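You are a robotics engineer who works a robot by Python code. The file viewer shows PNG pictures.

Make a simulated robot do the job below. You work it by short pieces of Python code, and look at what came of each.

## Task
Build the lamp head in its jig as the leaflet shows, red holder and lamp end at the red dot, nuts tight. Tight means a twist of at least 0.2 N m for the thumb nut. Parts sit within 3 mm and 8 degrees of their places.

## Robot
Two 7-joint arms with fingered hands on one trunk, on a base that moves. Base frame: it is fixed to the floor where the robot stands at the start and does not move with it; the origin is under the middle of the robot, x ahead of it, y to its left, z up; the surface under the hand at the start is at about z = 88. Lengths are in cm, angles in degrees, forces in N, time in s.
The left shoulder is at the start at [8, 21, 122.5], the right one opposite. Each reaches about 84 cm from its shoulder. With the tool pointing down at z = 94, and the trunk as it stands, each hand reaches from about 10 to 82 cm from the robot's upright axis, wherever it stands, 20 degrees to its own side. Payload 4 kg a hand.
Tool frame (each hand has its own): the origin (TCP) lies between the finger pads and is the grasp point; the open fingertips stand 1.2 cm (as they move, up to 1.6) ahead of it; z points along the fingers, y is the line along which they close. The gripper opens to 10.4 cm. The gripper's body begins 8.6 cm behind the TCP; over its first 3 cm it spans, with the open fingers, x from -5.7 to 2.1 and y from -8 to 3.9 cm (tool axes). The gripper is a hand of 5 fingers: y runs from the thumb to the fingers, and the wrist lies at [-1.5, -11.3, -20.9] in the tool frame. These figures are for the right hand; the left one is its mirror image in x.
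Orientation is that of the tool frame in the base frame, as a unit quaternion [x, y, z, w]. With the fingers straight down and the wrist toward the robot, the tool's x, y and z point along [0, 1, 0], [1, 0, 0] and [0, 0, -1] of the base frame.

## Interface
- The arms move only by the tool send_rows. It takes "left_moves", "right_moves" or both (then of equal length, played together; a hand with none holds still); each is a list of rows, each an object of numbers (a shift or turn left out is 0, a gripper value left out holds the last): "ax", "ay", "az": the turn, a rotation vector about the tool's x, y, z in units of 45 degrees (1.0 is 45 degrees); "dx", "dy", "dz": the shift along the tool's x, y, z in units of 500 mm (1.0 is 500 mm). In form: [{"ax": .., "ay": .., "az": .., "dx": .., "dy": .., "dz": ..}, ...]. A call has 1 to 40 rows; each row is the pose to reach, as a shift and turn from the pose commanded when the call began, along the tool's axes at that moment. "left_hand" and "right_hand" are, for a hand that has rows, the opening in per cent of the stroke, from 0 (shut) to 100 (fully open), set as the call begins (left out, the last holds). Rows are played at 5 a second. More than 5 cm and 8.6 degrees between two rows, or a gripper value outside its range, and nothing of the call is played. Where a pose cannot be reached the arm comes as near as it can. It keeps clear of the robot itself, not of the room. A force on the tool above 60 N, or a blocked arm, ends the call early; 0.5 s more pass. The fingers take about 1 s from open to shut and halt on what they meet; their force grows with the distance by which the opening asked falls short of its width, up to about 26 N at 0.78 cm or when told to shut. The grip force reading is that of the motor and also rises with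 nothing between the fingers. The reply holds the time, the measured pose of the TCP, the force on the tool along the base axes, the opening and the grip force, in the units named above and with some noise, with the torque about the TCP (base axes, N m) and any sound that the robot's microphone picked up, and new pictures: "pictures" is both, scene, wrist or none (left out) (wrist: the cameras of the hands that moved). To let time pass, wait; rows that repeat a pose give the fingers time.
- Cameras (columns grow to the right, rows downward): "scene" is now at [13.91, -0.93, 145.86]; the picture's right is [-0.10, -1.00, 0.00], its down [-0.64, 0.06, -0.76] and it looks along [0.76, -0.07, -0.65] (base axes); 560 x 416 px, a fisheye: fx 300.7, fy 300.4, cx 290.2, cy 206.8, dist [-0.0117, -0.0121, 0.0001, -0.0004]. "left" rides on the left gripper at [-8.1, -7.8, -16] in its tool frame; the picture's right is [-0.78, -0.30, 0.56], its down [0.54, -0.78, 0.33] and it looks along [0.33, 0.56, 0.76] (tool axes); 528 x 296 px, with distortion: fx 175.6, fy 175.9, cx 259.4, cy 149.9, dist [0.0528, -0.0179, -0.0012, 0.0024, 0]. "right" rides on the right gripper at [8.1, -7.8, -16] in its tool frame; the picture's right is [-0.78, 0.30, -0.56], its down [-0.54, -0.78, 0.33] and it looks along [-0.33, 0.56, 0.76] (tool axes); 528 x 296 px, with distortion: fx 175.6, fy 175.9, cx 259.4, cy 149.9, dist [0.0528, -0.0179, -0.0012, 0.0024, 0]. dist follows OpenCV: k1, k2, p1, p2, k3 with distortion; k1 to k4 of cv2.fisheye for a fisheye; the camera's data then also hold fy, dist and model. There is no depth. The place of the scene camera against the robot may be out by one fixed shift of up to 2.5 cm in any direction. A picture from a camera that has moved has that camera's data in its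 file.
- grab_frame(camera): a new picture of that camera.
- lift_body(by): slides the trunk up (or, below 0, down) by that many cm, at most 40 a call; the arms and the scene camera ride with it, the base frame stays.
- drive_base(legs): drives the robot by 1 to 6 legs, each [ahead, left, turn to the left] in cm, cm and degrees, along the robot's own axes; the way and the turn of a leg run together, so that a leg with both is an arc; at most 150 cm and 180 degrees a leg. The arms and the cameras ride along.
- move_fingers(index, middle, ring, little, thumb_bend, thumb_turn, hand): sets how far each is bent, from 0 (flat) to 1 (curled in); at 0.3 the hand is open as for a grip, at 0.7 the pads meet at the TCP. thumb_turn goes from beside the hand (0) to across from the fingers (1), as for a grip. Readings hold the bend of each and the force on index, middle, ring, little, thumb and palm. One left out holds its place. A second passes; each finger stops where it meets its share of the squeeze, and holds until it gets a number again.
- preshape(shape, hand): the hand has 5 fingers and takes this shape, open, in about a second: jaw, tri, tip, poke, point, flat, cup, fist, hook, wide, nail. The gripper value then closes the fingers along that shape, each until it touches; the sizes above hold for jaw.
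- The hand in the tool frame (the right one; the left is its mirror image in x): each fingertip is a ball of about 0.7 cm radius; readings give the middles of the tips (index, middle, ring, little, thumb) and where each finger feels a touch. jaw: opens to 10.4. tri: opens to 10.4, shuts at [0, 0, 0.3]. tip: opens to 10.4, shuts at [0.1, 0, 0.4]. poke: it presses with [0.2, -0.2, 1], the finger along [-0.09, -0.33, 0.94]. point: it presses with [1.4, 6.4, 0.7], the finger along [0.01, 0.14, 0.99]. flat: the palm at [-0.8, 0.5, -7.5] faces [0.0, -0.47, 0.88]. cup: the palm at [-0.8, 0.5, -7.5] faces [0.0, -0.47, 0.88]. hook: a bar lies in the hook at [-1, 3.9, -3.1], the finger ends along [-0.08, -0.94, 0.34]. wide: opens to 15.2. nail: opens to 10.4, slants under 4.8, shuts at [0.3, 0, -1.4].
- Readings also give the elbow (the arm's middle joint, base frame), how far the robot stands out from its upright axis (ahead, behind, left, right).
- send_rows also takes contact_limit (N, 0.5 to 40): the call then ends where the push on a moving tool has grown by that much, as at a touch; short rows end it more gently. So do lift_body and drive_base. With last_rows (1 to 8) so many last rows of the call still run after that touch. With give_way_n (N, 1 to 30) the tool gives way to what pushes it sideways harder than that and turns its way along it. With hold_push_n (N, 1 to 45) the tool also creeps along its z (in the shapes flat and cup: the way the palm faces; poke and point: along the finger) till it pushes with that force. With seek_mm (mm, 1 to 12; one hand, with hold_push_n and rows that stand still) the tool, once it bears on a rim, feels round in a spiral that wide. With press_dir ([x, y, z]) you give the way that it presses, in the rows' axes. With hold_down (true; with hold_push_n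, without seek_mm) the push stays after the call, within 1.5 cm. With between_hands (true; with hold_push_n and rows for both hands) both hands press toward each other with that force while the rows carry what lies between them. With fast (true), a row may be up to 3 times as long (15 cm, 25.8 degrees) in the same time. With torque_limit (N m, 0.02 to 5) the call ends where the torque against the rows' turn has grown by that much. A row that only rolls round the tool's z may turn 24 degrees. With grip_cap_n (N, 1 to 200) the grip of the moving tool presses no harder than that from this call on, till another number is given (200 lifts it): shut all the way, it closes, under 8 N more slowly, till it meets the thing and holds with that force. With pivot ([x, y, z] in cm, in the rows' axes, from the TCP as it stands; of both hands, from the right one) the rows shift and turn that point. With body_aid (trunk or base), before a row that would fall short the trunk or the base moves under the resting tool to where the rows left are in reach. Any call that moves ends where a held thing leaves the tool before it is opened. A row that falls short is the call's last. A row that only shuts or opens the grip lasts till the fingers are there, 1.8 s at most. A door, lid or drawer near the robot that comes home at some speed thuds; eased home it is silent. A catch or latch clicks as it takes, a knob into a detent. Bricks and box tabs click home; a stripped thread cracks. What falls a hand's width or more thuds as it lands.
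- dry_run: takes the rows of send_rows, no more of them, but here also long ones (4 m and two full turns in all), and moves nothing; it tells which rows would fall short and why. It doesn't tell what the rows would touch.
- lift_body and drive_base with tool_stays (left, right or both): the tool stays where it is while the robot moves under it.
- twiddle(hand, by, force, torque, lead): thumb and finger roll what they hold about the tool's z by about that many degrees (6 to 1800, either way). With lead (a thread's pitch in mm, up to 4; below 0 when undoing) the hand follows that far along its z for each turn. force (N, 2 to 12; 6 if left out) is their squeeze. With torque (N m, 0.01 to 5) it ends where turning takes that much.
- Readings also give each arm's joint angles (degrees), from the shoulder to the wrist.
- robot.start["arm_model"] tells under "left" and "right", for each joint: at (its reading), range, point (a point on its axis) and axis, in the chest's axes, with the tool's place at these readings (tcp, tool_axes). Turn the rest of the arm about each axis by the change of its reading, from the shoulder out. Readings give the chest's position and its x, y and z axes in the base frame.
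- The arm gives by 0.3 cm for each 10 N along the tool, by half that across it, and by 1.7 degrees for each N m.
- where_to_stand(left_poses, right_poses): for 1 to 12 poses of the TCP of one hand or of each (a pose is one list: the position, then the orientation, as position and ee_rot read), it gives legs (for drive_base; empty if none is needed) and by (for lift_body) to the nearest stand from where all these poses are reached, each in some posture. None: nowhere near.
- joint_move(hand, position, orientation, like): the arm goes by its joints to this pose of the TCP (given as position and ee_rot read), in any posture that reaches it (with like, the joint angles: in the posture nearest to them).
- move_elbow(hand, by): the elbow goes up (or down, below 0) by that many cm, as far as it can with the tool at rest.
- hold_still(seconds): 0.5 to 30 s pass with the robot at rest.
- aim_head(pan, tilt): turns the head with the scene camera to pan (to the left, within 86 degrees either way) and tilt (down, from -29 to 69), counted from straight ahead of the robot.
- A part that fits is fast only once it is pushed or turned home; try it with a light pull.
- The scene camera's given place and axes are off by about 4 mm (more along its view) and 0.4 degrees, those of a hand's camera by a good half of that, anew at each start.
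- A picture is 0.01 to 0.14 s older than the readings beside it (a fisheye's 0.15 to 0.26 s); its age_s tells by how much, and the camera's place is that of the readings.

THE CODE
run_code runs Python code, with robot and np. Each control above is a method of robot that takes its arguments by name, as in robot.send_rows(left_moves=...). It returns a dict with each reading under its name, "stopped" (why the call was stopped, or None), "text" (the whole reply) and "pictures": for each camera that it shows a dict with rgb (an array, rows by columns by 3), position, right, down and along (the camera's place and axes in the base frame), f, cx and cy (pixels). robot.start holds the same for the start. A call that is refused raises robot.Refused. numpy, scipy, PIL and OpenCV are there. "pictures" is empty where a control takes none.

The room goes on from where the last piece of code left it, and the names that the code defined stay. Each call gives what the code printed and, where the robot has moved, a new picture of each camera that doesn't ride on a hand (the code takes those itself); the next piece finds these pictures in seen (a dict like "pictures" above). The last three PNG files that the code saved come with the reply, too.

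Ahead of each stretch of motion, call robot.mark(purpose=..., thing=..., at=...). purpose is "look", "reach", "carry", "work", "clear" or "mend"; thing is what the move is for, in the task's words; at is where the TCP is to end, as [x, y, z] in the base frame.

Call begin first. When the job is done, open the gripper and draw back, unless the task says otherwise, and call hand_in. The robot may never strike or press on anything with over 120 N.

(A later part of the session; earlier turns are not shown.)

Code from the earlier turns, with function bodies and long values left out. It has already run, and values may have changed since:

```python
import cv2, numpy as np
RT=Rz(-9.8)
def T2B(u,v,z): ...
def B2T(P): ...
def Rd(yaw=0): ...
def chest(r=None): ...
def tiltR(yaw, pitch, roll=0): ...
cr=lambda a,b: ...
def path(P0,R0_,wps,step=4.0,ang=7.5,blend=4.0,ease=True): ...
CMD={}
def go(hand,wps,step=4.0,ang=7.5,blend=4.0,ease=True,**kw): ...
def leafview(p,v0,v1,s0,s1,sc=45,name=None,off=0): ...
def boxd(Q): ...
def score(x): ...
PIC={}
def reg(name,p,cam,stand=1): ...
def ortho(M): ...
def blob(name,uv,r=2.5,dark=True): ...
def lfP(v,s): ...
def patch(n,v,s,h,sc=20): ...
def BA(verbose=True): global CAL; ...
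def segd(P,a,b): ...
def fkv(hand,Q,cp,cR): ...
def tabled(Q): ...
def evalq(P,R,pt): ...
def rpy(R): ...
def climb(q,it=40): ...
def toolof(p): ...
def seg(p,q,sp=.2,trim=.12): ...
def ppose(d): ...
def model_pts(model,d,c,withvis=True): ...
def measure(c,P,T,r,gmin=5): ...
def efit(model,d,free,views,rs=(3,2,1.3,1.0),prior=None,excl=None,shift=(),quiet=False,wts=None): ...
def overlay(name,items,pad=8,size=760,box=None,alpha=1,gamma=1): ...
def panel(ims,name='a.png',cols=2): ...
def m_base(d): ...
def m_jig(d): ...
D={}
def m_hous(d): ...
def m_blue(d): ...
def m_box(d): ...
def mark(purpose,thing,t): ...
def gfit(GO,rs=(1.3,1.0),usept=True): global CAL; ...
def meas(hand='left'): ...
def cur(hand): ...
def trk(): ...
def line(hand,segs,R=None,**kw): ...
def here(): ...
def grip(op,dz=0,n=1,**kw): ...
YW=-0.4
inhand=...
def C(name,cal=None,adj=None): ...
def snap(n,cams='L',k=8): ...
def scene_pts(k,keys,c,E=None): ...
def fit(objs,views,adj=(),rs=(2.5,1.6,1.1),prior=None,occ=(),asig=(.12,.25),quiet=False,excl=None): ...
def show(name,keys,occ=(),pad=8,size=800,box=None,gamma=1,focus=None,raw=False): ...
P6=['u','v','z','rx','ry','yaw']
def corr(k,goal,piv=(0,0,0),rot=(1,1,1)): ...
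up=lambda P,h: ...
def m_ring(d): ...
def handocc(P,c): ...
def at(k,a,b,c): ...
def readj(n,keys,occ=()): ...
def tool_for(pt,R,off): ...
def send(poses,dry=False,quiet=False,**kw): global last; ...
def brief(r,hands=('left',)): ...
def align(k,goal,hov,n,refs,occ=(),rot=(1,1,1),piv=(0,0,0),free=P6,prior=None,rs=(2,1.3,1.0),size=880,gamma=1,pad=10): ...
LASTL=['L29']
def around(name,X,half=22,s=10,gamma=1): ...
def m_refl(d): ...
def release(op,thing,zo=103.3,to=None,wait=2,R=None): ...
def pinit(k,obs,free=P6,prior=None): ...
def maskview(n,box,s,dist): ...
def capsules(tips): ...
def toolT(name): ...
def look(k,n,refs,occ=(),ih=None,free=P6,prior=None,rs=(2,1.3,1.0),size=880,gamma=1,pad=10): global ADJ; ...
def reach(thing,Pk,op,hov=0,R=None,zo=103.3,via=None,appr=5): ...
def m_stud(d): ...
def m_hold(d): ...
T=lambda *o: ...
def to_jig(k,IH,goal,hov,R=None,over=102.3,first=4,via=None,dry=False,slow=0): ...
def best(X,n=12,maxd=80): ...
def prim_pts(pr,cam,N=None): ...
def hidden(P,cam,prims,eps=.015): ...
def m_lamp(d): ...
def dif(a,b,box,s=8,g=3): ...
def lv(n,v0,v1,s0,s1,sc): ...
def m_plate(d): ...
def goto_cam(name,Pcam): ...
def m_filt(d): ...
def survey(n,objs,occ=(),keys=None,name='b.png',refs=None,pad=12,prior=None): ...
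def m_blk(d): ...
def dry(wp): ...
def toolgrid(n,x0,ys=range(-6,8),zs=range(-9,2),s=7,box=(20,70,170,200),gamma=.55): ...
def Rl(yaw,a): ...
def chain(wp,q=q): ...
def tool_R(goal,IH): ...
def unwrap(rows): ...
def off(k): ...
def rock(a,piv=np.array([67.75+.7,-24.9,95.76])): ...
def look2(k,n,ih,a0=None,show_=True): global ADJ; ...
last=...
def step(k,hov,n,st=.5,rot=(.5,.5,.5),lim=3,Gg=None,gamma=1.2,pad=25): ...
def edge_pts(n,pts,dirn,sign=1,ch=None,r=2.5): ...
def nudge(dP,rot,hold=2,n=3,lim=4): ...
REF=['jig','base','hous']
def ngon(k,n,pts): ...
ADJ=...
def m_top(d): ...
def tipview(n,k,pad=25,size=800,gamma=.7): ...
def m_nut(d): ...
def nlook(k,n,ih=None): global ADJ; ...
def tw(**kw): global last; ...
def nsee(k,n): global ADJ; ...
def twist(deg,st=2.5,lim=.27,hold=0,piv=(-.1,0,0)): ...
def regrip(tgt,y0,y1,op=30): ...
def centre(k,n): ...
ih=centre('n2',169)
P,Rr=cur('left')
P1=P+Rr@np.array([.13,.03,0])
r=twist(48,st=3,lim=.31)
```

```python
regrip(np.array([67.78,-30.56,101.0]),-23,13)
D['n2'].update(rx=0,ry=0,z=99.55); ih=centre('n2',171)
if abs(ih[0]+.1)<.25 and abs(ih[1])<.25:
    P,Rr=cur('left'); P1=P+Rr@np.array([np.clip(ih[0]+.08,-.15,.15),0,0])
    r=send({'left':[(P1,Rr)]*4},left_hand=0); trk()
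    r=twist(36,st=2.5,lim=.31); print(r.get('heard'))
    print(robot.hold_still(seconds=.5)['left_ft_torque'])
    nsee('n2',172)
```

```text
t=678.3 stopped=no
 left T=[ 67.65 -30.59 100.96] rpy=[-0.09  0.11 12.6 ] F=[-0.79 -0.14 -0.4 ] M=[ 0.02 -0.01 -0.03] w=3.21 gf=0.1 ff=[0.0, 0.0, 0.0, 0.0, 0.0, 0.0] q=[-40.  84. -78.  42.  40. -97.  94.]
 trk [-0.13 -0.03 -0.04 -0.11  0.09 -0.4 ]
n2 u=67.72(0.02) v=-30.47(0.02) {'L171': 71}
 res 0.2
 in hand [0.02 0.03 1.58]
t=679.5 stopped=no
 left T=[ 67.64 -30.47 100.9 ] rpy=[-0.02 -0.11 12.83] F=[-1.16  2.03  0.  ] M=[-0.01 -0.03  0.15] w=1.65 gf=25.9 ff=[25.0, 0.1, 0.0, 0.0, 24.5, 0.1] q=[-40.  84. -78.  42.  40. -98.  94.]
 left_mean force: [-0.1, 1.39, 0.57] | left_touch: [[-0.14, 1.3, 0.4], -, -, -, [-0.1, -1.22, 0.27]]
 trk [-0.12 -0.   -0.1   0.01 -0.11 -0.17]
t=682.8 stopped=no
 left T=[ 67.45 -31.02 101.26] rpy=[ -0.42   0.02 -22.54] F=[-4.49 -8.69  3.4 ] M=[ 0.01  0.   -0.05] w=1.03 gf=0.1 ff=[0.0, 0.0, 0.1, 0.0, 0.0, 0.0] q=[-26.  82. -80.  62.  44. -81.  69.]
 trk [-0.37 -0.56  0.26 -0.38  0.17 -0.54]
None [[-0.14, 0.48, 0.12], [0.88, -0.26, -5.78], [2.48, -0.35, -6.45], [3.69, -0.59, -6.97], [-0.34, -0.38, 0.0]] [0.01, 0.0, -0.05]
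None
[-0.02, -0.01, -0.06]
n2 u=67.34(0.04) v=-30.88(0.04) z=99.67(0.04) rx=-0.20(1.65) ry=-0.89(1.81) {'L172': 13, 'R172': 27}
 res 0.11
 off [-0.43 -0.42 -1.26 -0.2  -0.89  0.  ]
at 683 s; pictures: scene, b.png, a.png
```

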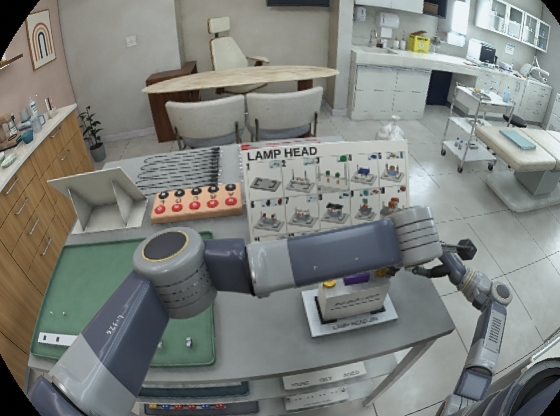

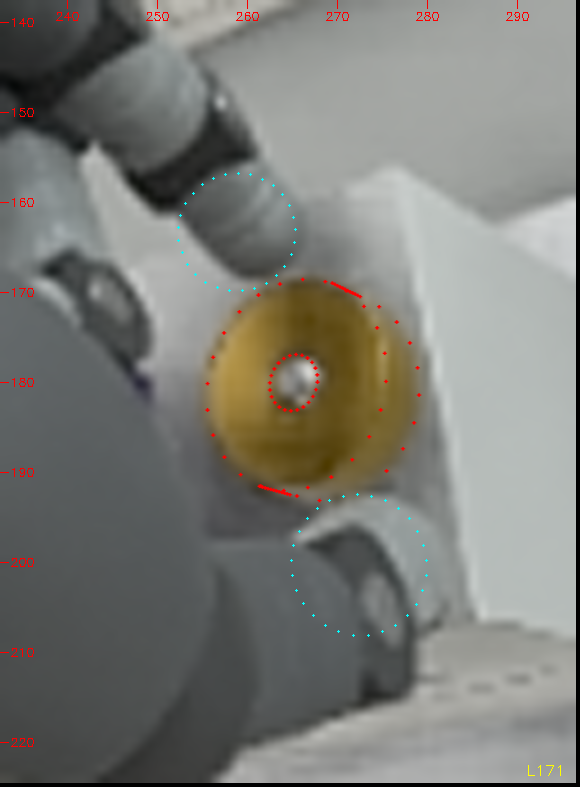

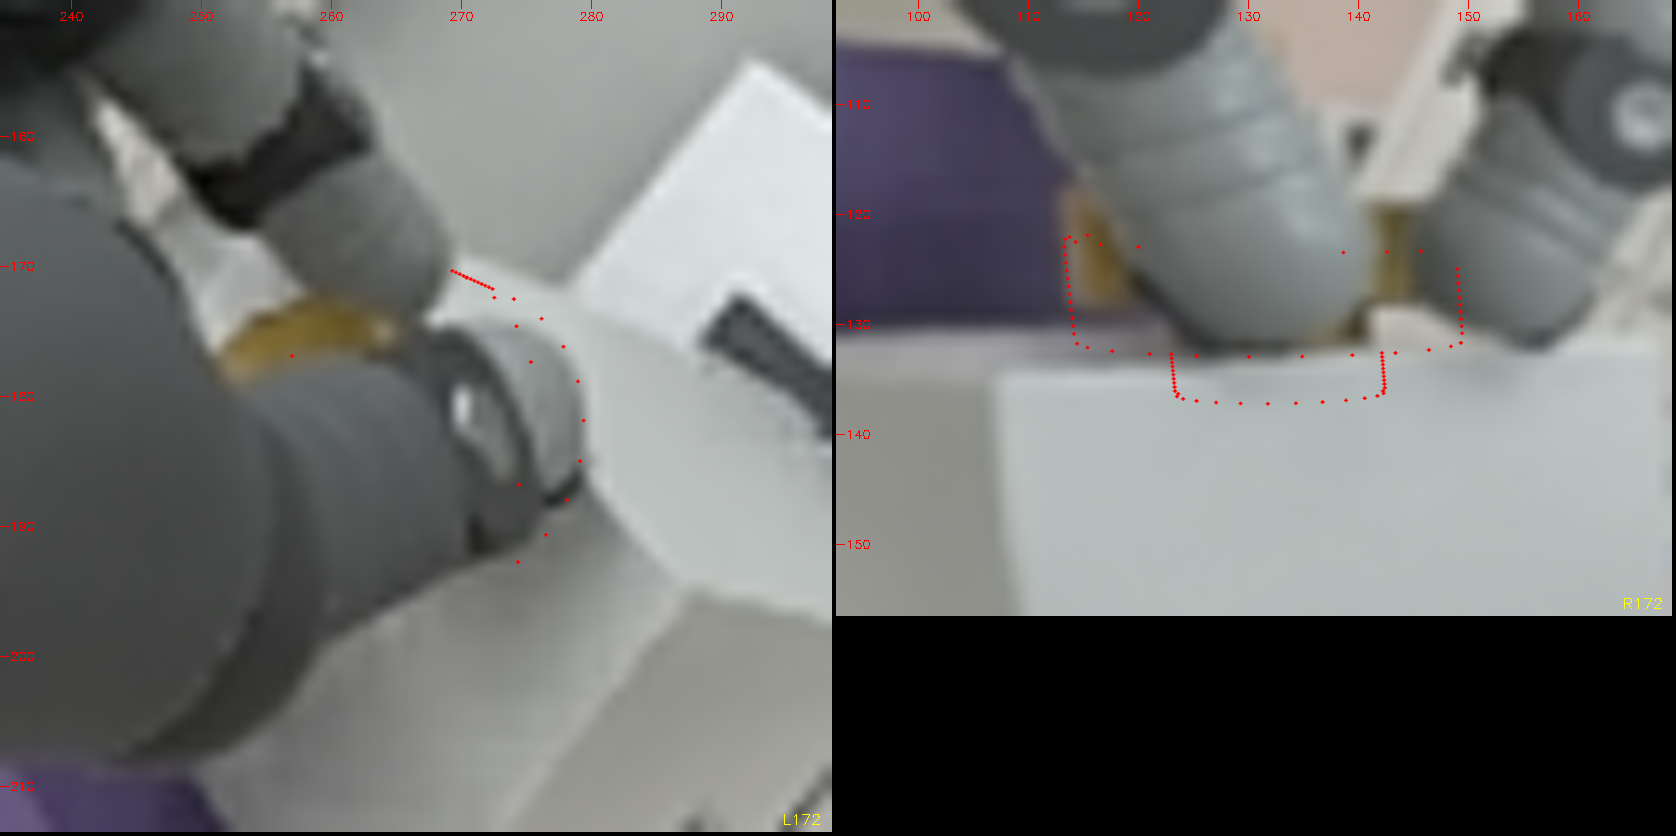

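```python
snap(173,'S',6)
panel([around('R170',(67.7,-25,96),half=100,s=4),around('R172',(67.7,-25,96),half=100,s=4),around('L172',(67.7,-28,97),half=110,s=4),around('S173',(67.7,-25,95),half=60,s=7)])
print(last['left_ft_force'], RT.T@np.array(last['left_ft_force']), here(), B2T(meas('left')[0]))
```

```text
[-5.9, -7.8, 3.4] [-4.49 -8.69  3.4 ] [ 67.82 -30.47 101.  ] [ 67.6  -30.97 101.14]
at 683 s; pictures: a.png
```

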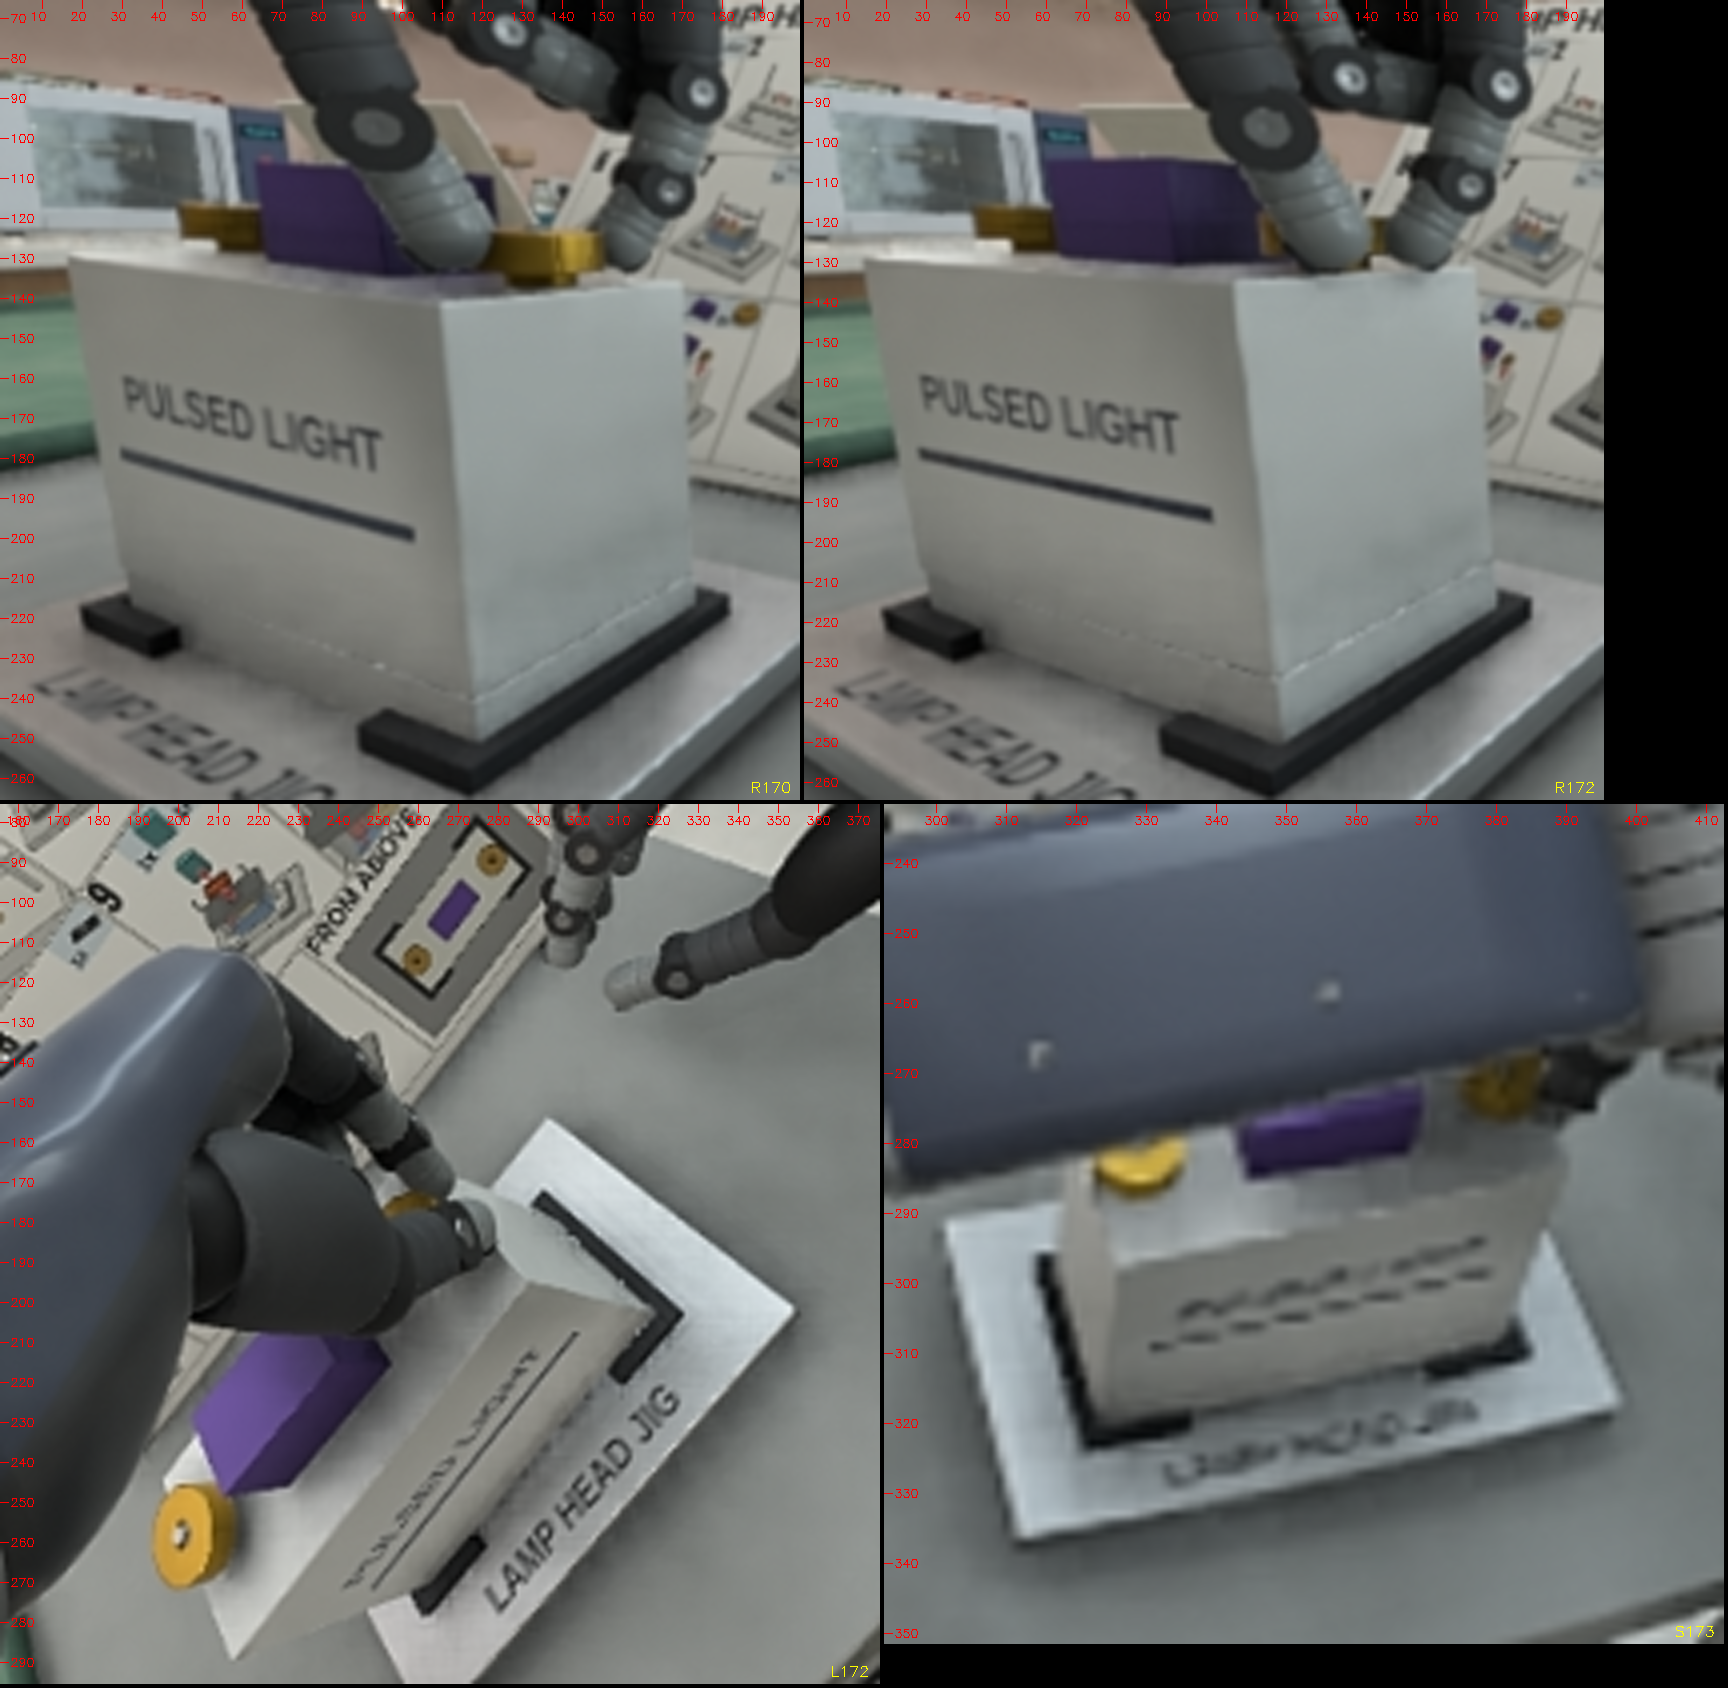

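```python
P=here(); dvec=np.array([-.4,-.92,0]); Pt=P+1.5*dvec+[0,0,.1]
mark('mend','lamp head',Pt)
r=line('left',[(Pt,.1),(Pt,1)])
print(r.get('heard'))
snap(174,'LR',10); 
for c in 'LR': PIC[c+'174']['adj']=ADJ[c].copy()
fit({'jig':[],'hous':P6},['L174','R174'],adj=['L174','R174'],occ=['base','cap'],rs=(3,2,1.3,1),prior={'u':.2,'v':.2,'z':.2,'yaw':1,'rx':2,'ry':2})
panel([around('R170',(67.7,-25,96),half=100,s=4),around('R174',(67.7,-25,96),half=100,s=4),show('L174',['hous','jig'],focus=['hous'],size=800),show('R174',['hous','jig'],focus=['hous'],size=800)])
```

```text
t=685.5 stopped=stopped in row 9 (left hand): the held thing left the tool; the comman
 left T=[ 67.32 -31.49 101.14] rpy=[ -0.3    0.02 -22.73] F=[ 0.65 -4.35 -1.9 ] M=[-0.02 -0.01 -0.03] w=0.54 gf=26.0 ff=[0.1, 0.1, 0.1, 0.1, 0.0, 0.1] q=[-27.  82. -79.  60.  44. -81.  69.]
 trk [-0.04  0.02  0.06 -0.27  0.13 -0.73]
None
hous u=67.82(0.02) v=-24.86(0.03) z=91.06(0.02) rx=-0.38(0.12) ry=-0.24(0.20) yaw=0.11(0.12) {'L174': 58, 'R174': 115}
 adj {'L174': array([ 0.01, -0.01, -0.05, -0.1 , -0.1 ,  0.01]), 'R174': array([-0.02, -0.03, -0.03, -0.06, -0.08, -0.05])}
 res 0.11
at 685 s; pictures: scene, a.png
```

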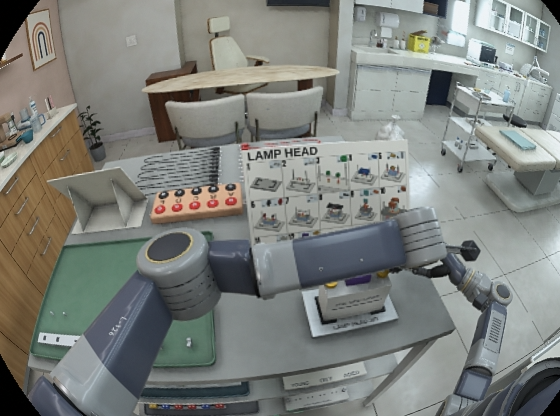

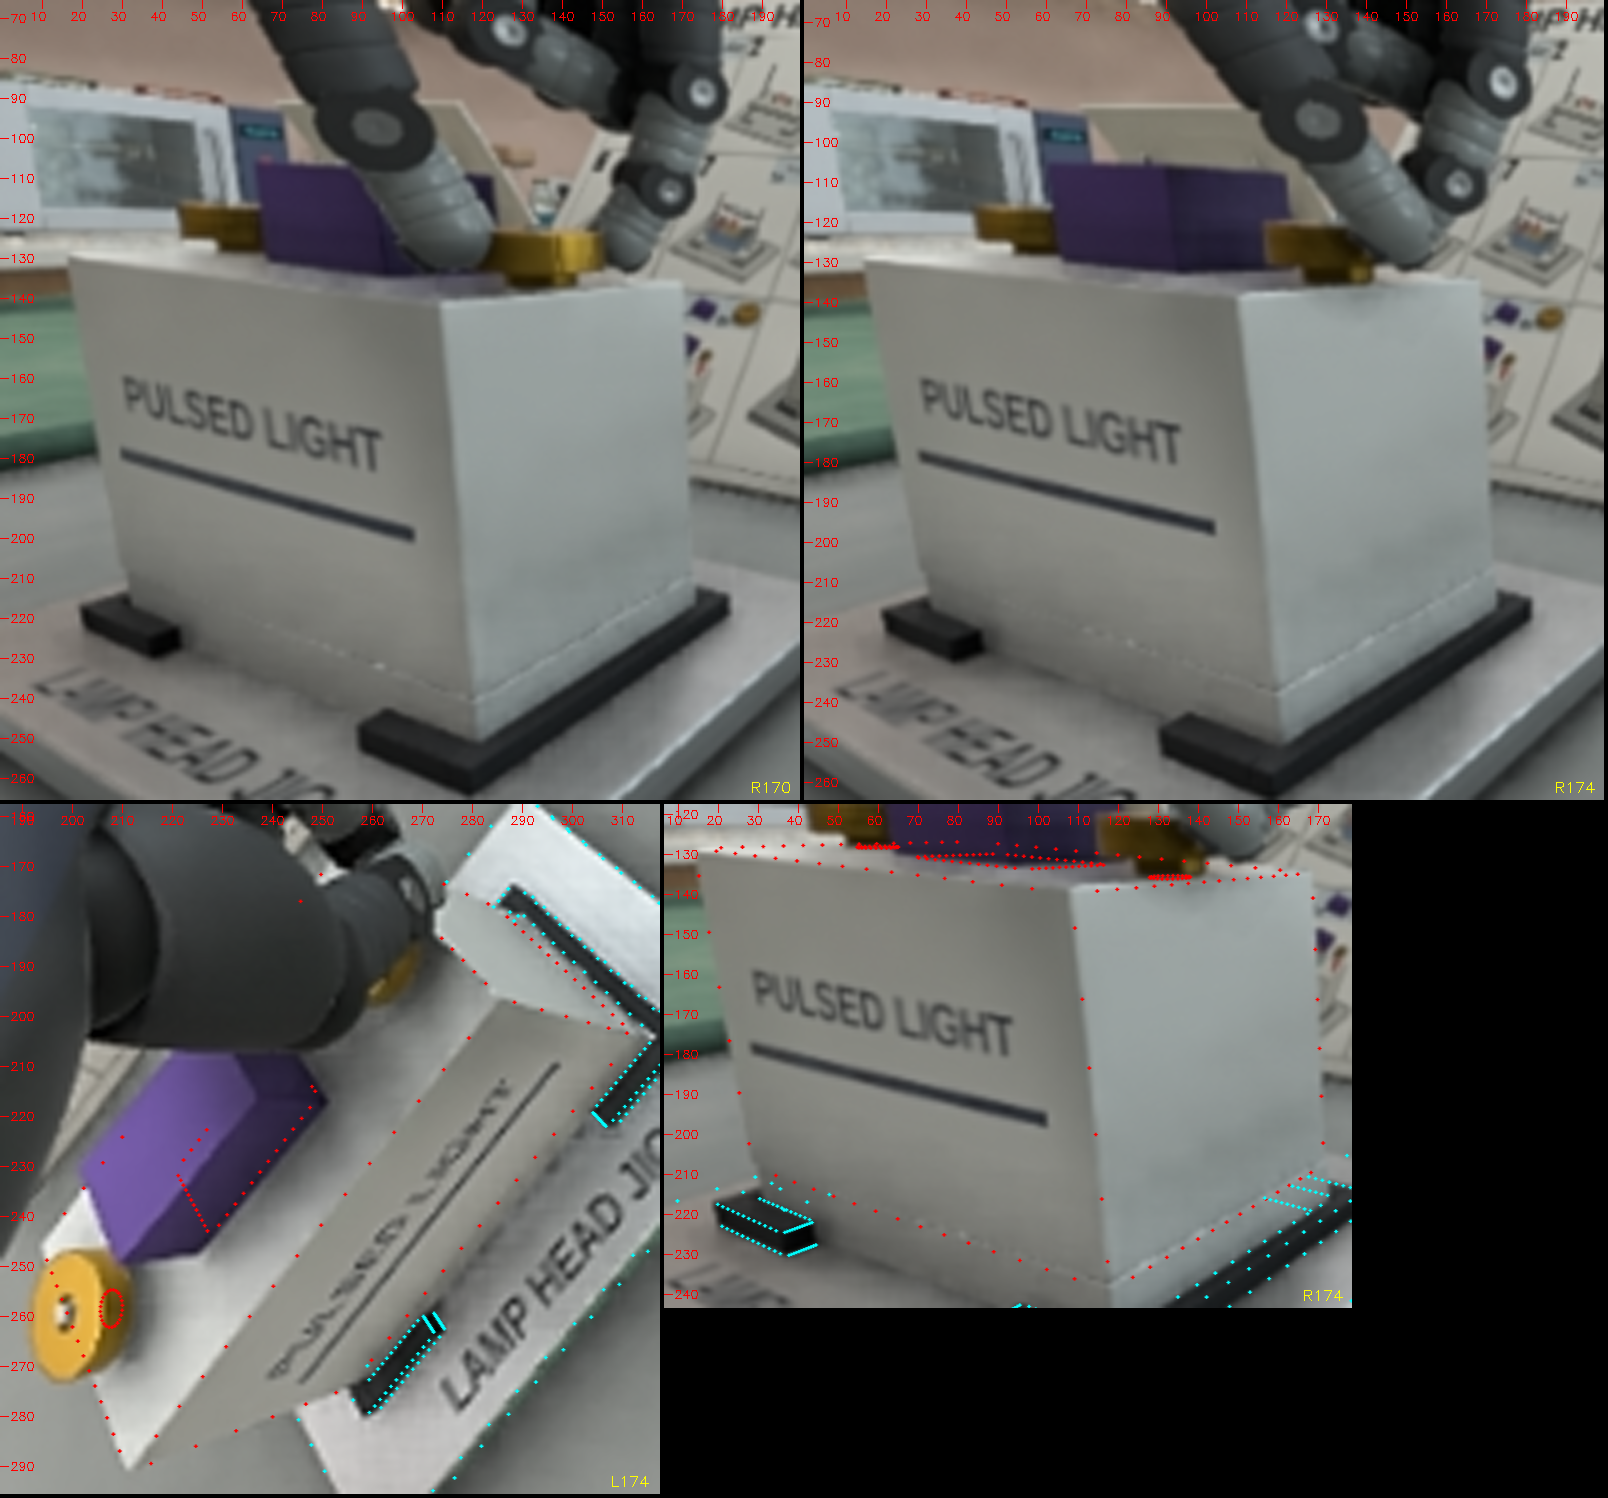

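```python
CMD['left']=meas('left'); P=here()
r=line('left',[(P+[0,-.45,0],.1)]); print(r.get('heard'))
P0,R0=cur('left'); tgt=np.array([67.85,-30.5,101.0]); mark('mend','thumb nut',tgt)
ys=[-23,-22,-17,-10,-2,6,12,15]; fs=[0,0,.12,.35,.6,.82,.95,1]
r=send({'left':[(P0+(T2B(*tgt)-P0)*f,Rd(y)) for y,f in zip(ys,fs)]},left_hand=33,contact_limit=3); trk(); print(r.get('heard'))
snap(175,'LR',10); LASTL[0]='L175'
for c in 'LR': PIC[c+'175']['adj']=ADJ[c].copy()
D['hous'].update(rx=0,ry=0,z=91.02)
fit({'jig':[],'hous':P6},['L175','R175'],adj=['L175','R175'],occ=['base','cap'],rs=(3,2,1.3,1),prior={'u':.2,'v':.2,'z':.2,'yaw':1,'rx':2,'ry':2}); ADJ={c:PIC[f'{c}175']['adj'] for c in 'LR'}
D['n2'].update(u=67.77,v=-30.4,z=99.57,rx=0,ry=0)
fit({'n2':['u','v','z']},['L175','R175'],rs=(3,2,1.3,1)); print(inhand(D['n2'],'L175')[0], last['left_fingertips'])
panel([around('R170',(67.7,-25,96),half=100,s=4),around('R175',(67.7,-25,96),half=100,s=4),tipview('L175','n2'),show('R175',['n2'],pad=20,size=800)])
```

```text
t=686.6 stopped=no
 left T=[ 67.44 -31.85 101.16] rpy=[ -0.17   0.14 -22.48] F=[-0.28 -1.88 -0.8 ] M=[ 0.01 -0.01 -0.02] w=0.53 gf=26.6 ff=[0.0, 0.1, 0.0, 0.1, 0.0, 0.0] q=[-28.  82. -79.  59.  44. -81.  69.]
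 trk [0.11 0.09 0.02 0.16 0.06 0.25]
None
t=688.6 stopped=no
 left T=[ 67.85 -30.27 100.86] rpy=[-0.02  0.14 15.26] F=[ 0.11 -1.2  -0.4 ] M=[ 0.01  0.   -0.03] w=3.13 gf=0.1 ff=[0.0, 0.0, 0.0, 0.1, 0.0, 0.0] q=[-41.  84. -78.  40.  40. -98.  96.]
 trk [ 0.    0.23 -0.14 -0.06  0.13  0.26]
None
hous u=67.80(0.03) v=-24.96(0.03) z=91.00(0.02) rx=-0.05(0.13) ry=-0.36(0.28) yaw=0.21(0.14) {'L175': 46, 'R175': 115}
 adj {'L175': array([ 0.03, -0.02, -0.22,  0.  , -0.34, -0.16]), 'R175': array([-0.03,  0.01,  0.06, -0.12, -0.03, -0.06])}
 res 0.16
n2 u=67.82(0.01) v=-30.42(0.02) z=99.50(0.01) {'L175': 68, 'R175': 77}
 res 0.21
[-0.11  0.    1.57] [[-0.01, 2.41, 0.33], [0.85, -0.43, -4.69], [2.51, -0.75, -5.57], [3.65, -0.78, -6.23], [0.11, -2.5, 0.31]]
at 689 s; pictures: scene, a.png
```

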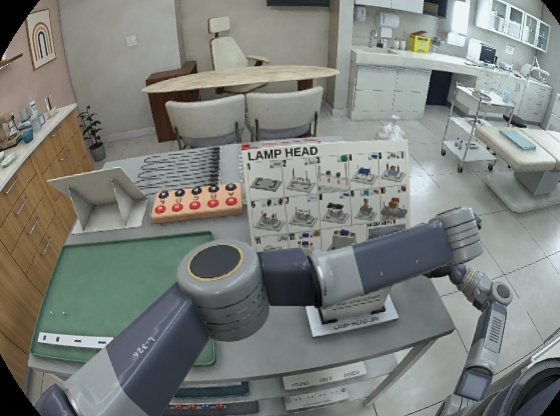

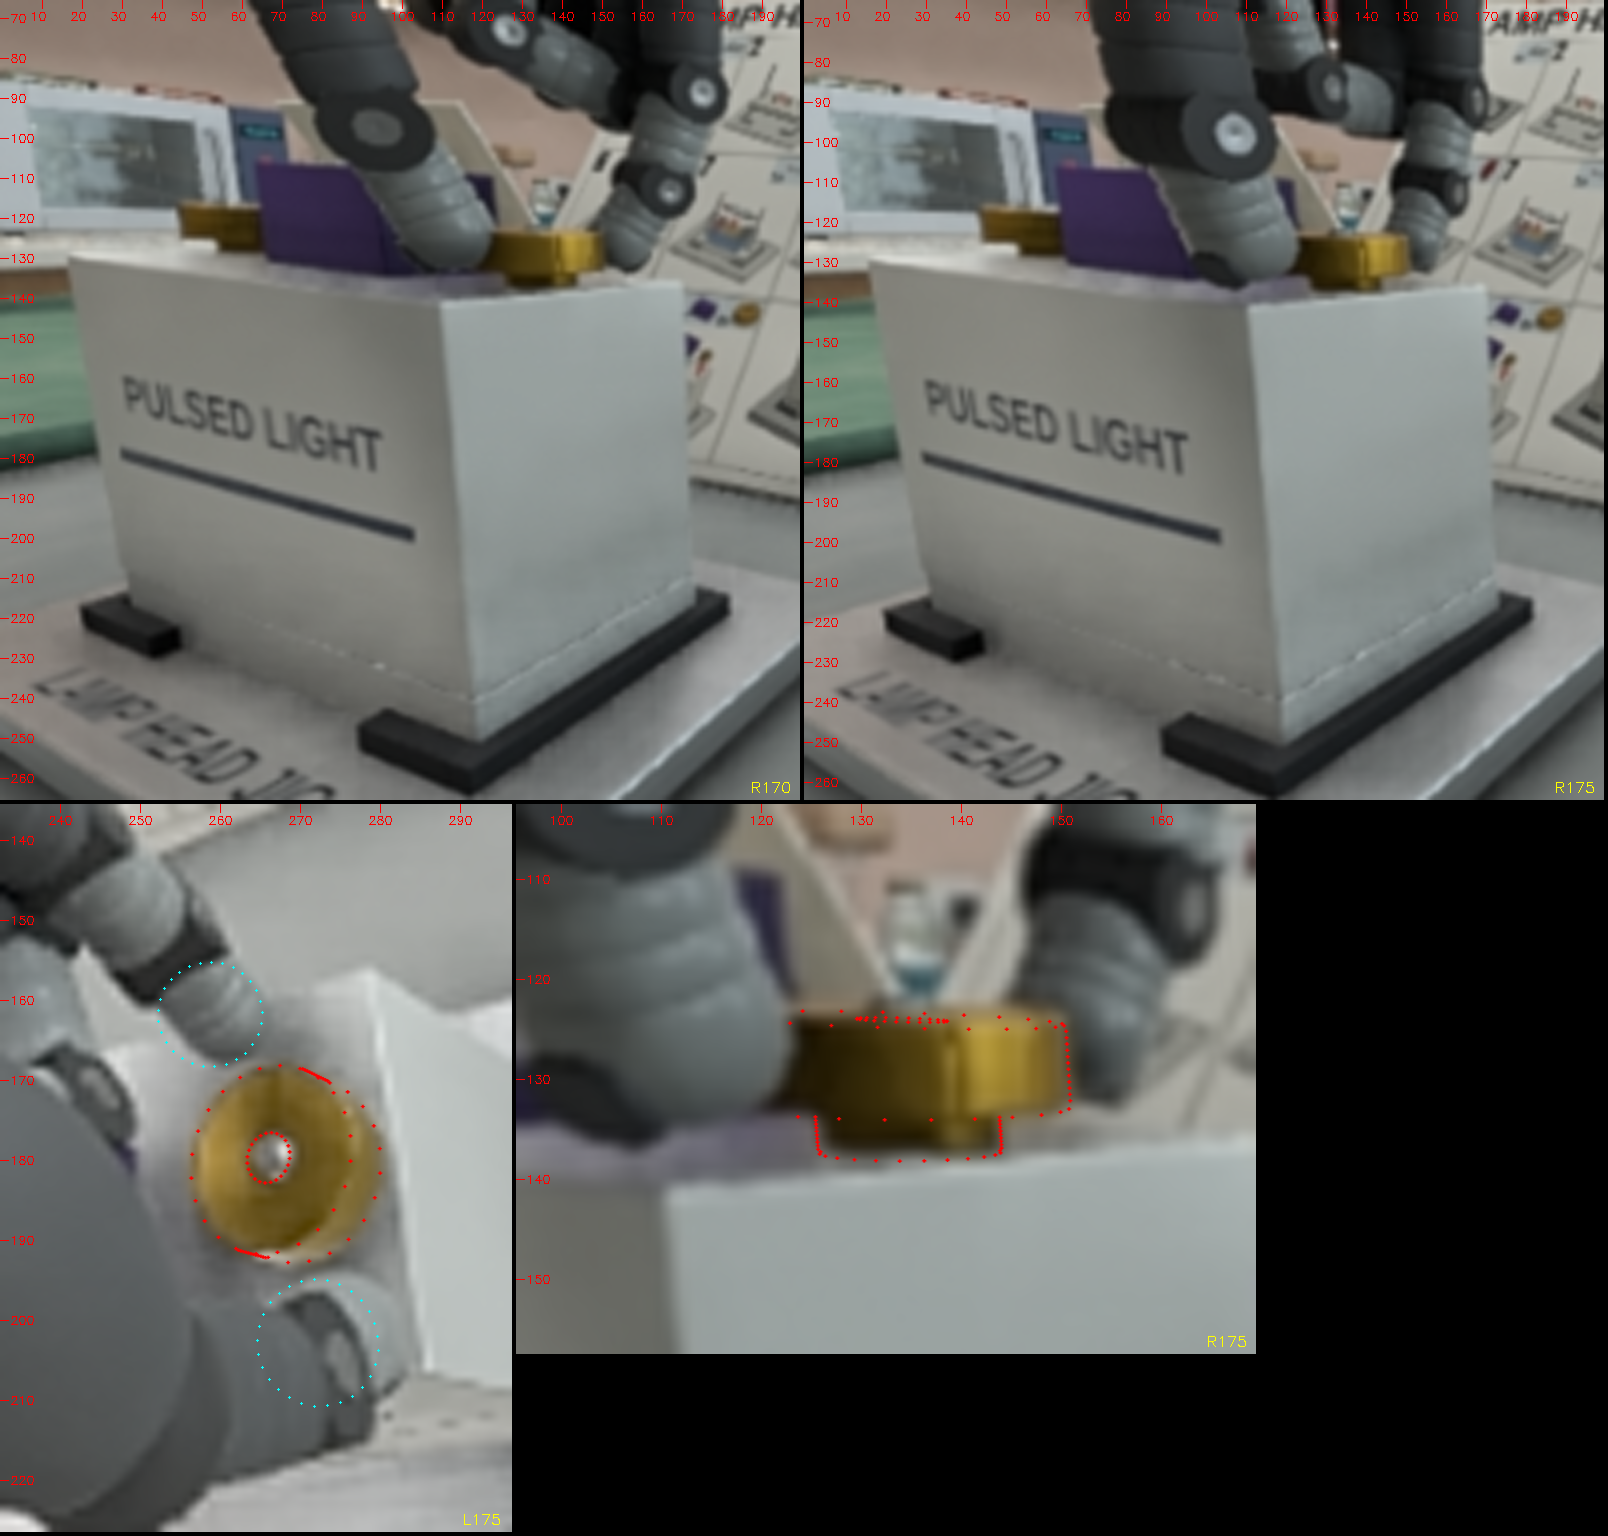

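```python
mark('work','thumb nut',here())
CMD['left']=meas('left') if False else CMD['left']
r=grip(0,n=4); m0=r['left_ft_torque'][2]; print('baseline',m0)
if m0<.2:
    r=twist(9,st=1.0,lim=float(np.clip(.25-m0,.05,.4))); print(r.get('heard'))
print([robot.hold_still(seconds=.5)['left_ft_torque'] for _ in range(1)])
nsee('n2',176)
```

```text
t=690.5 stopped=no
 left T=[ 67.93 -30.19 100.97] rpy=[ 0.02  0.02 15.15] F=[-1.37  0.88  0.2 ] M=[ 0.02 -0.07  0.09] w=1.6 gf=25.5 ff=[24.8, 0.0, 0.0, 0.0, 24.9, 0.1] q=[-41.  84. -78.  40.  40. -98.  96.]
 left_mean force: [0.18, 0.68, 0.17] | left_touch: [[-0.04, 1.26, 0.43], -, -, -, [-0.02, -1.23, 0.32]]
 tips [[0.01, 1.61, 0.41], [0.87, -0.3, -5.71], [2.53, -0.65, -6.36], [3.55, -0.61, -7.04], [-0.21, -1.66, 0.25]]
baseline 0.09
t=693.8 stopped=stopped in row 8 (left hand): the torque grew by the amount asked; the
 left T=[ 67.84 -30.29 100.85] rpy=[0.03 0.01 9.33] F=[-0.57  1.53 -0.8 ] M=[ 0.05 -0.01  0.27] w=1.62 gf=26.0 ff=[26.8, 0.0, 0.1, 0.1, 26.9, 0.0] q=[-38.  84. -78.  45.  40. -96.  92.]
 left_touch: [[-0.15, 1.34, 0.41], -, -, -, [-0.18, -1.33, 0.25]]
 trk [-0.03  0.21 -0.15  0.03  0.02  2.33]
stopped in row 8 (left hand): the torque grew by the amount asked; the commanded pose is now the measured one [[0.01, 1.61, 0.41], [0.84, -0.15, -5.83], [2.5, -0.5, -6.49], [3.68, -0.66, -6.96], [-0.21, -1.66, 0.25]] [0.05, -0.02, 0.27]
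None
[[0.02, -0.02, 0.29]]
n2 u=67.83(0.03) v=-30.48(0.03) z=99.45(0.02) rx=-3.00(1.31) ry=-0.65(1.02) {'L176': 49, 'R176': 50}
 res 0.17
 off [ 0.06 -0.02 -1.48 -3.   -0.65  0.  ]
at 694 s; pictures: scene, a.png
```

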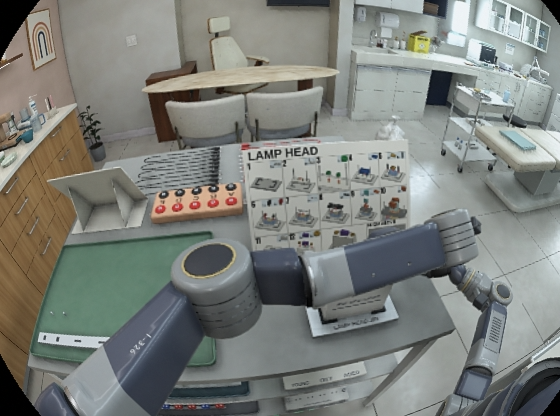

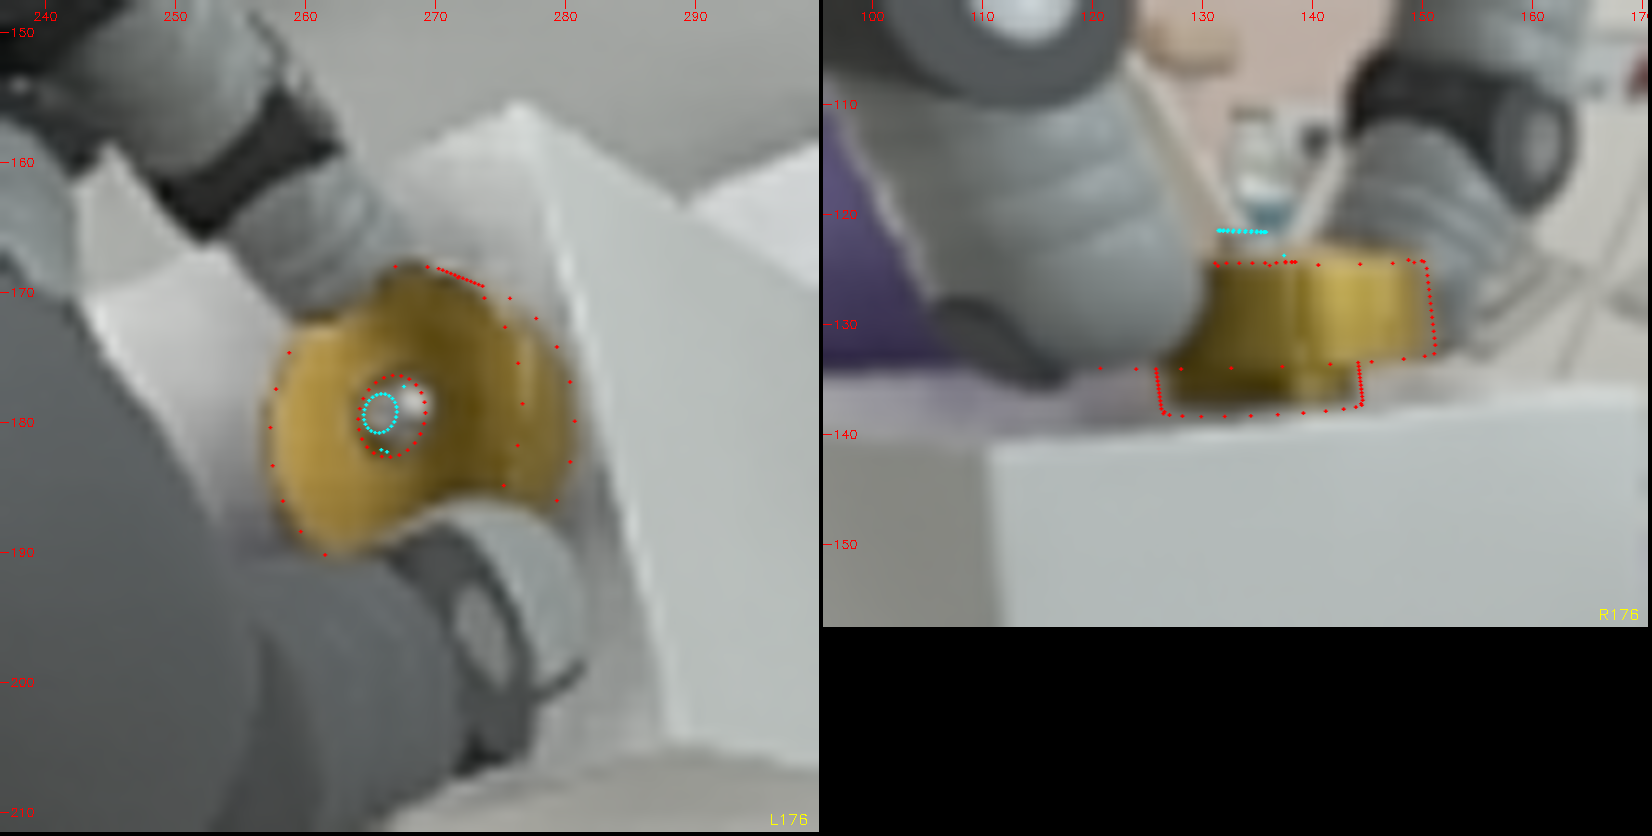

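```python
CMD['left']=meas('left'); P0,Rr=cur('left'); P=here()
mark('clear','thumb nut',(67.85,-24.9,104.4))
pp=[(P0,Rr)]*2+path(P0,Rr,[(T2B(P[0],P[1],104.2),Rr),(T2B(67.85,-24.9,104.6),Rd(YW))],step=3.0,blend=1.0)
r=send({'left':pp},left_hand=38); trk(); print(r.get('heard'))
snap(177,'LR',12); LASTL[0]='L177'
for c in 'LR': PIC[c+'177']['adj']=ADJ[c].copy()
D['n2'].update(rx=0,ry=0); D['n1'].update(rx=0,ry=0)
fit({'jig':[],'hous':['u','v','z','yaw'],'cap':P6,'n2':['u','v','z'],'n1':['u','v','z']},['L177','R177'],adj=['L177','R177'],occ=['base'],rs=(3,2,1.3,1),prior={('hous','u'):.1,('hous','v'):.1,('hous','yaw'):.7,'rx':1,'ry':1,('n1','u'):.1,('n1','v'):.1}); ADJ={c:PIC[f'{c}177']['adj'] for c in 'LR'}
panel([show(f'{c}177',['cap','n1','n2','hous'],occ=REF,pad=14,focus=['cap','n1','n2'],size=900) for c in 'LR'])
```

```text
t=697.2 stopped=no
 left T=[ 68.01 -25.01 104.53] rpy=[-0.23 -0.22 -1.02] F=[-0.29 -0.66  0.1 ] M=[-0.01  0.03 -0.01] w=3.85 gf=0.0 ff=[0.0, 0.0, 0.0, 0.0, 0.0, 0.1] q=[ -23.   85.  -77.   68.   42. -100.   86.]
 trk [ 0.16 -0.11 -0.07 -0.23 -0.22 -0.62]
None
hous u=67.78(0.02) v=-25.06(0.03) z=91.02(0.02) yaw=-0.01(0.13) {'L177': 70, 'R177': 104}
cap u=67.83(0.03) v=-24.94(0.03) z=99.61(0.02) rx=0.52(0.24) ry=-0.36(0.41) yaw=-2.69(0.34) {'L177': 76, 'R177': 93}
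n2 u=67.78(0.03) v=-30.52(0.03) z=99.53(0.02) {'L177': 80, 'R177': 91}
n1 u=67.92(0.04) v=-19.47(0.08) z=99.51(0.02) {'L177': 1, 'R177': 52}
 adj {'L177': array([ 0.12,  0.04, -0.26,  0.02, -0.55,  0.14]), 'R177': array([-0.01, -0.01,  0.06, -0.18, -0.04, -0.05])}
 res 0.16
at 697 s; pictures: scene, a.png
```

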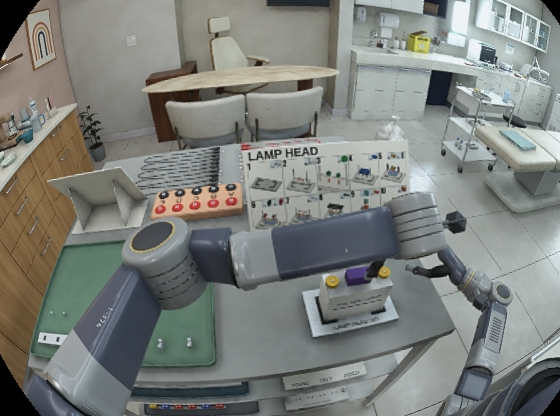

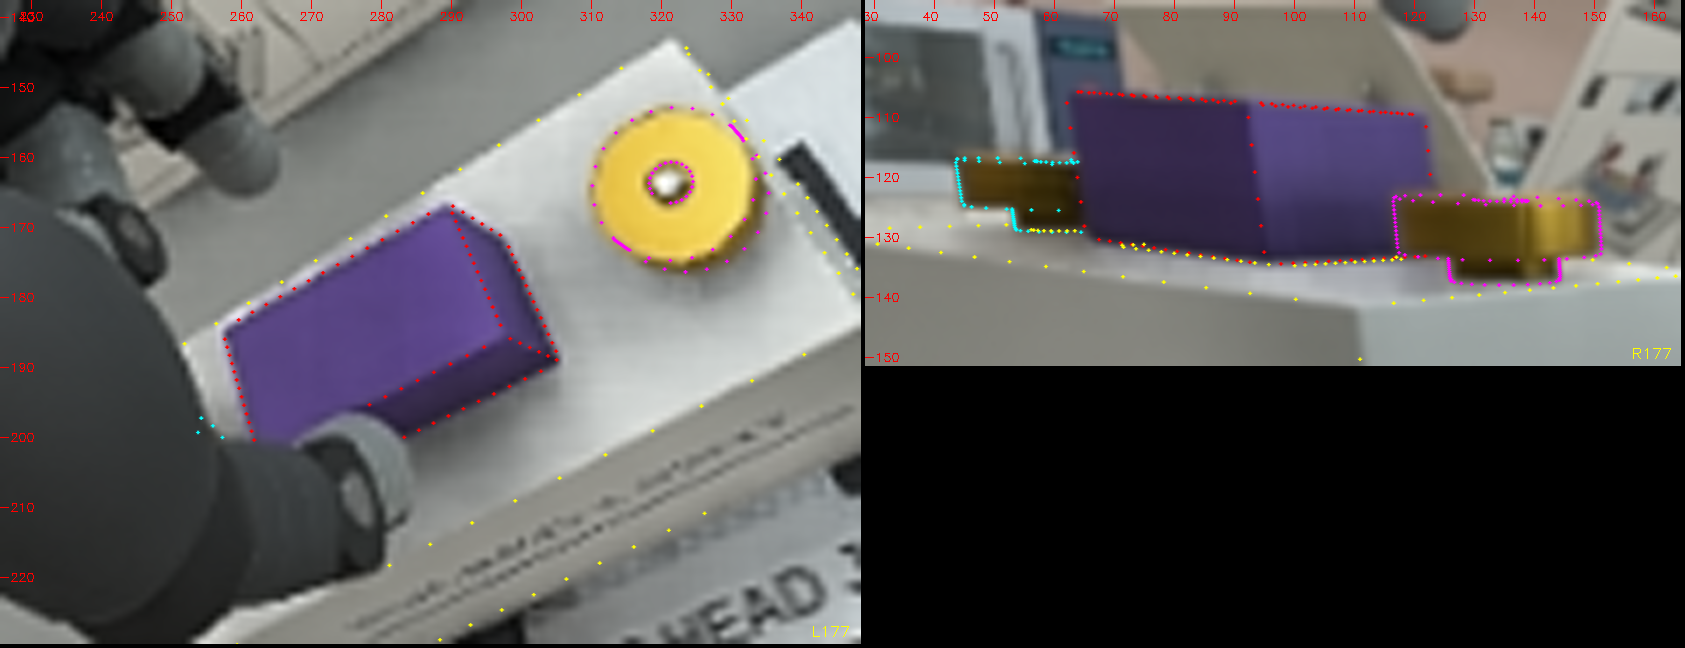

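```python
P=here(); Pt=np.array([67.75,-24.8,102.95]); mark('mend','purple cap',Pt)
P0,Rr=cur('left')
pp=[(T2B(*(P+(up(Pt,.6)-P)*f)),Rr) for f in(.2,.5,.8,1)]
r=send({'left':pp},left_hand=6); 
r=line('left',[(up(Pt,-.35),.08)],contact_limit=6); print(r.get('heard'))
r2=robot.hold_still(seconds=.5); print(r2.get('heard'), r2['left_mean force'], r2.get('left_touch'))
snap(178,'LR',8)
for c in 'LR': PIC[c+'178']['adj']=ADJ[c].copy()
panel([around('L178',(67.8,-25,101),half=45,s=9),around('R178',(67.8,-25,101),half=65,s=6)])
```

```text
t=698.5 stopped=no
 left T=[ 67.9  -24.75 103.51] rpy=[-0.1  -0.18 -0.93] F=[-0.71 -0.02 -0.3 ] M=[ 0.   -0.01  0.03] w=0.77 gf=0.0 ff=[0.0, 0.0, 0.1, 0.0, 0.1, 0.1] q=[-22.  84. -78.  69.  42. -99.  87.]
t=701.2 stopped=stopped in row 11 (left hand): the force on the tool changed by as muc
 left T=[ 67.92 -24.84 103.21] rpy=[-0.21 -0.35 -1.08] F=[-0.02  0.71  0.5 ] M=[-0.02 -0.    0.06] w=0.75 gf=0.1 ff=[1.4, 0.0, 0.1, 0.0, 0.0, 0.0] q=[-22.  83. -78.  69.  41. -99.  88.]
 left_touch: [[-0.35, 1.21, 1.19], -, -, -, -]
 trk [ 0.17 -0.04  0.   -0.21 -0.35 -0.68]
None
None [0.15, -0.5, 1.39] [[-0.39, 1.28, 1.25], None, None, None, None]
at 702 s; pictures: scene, a.png
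```

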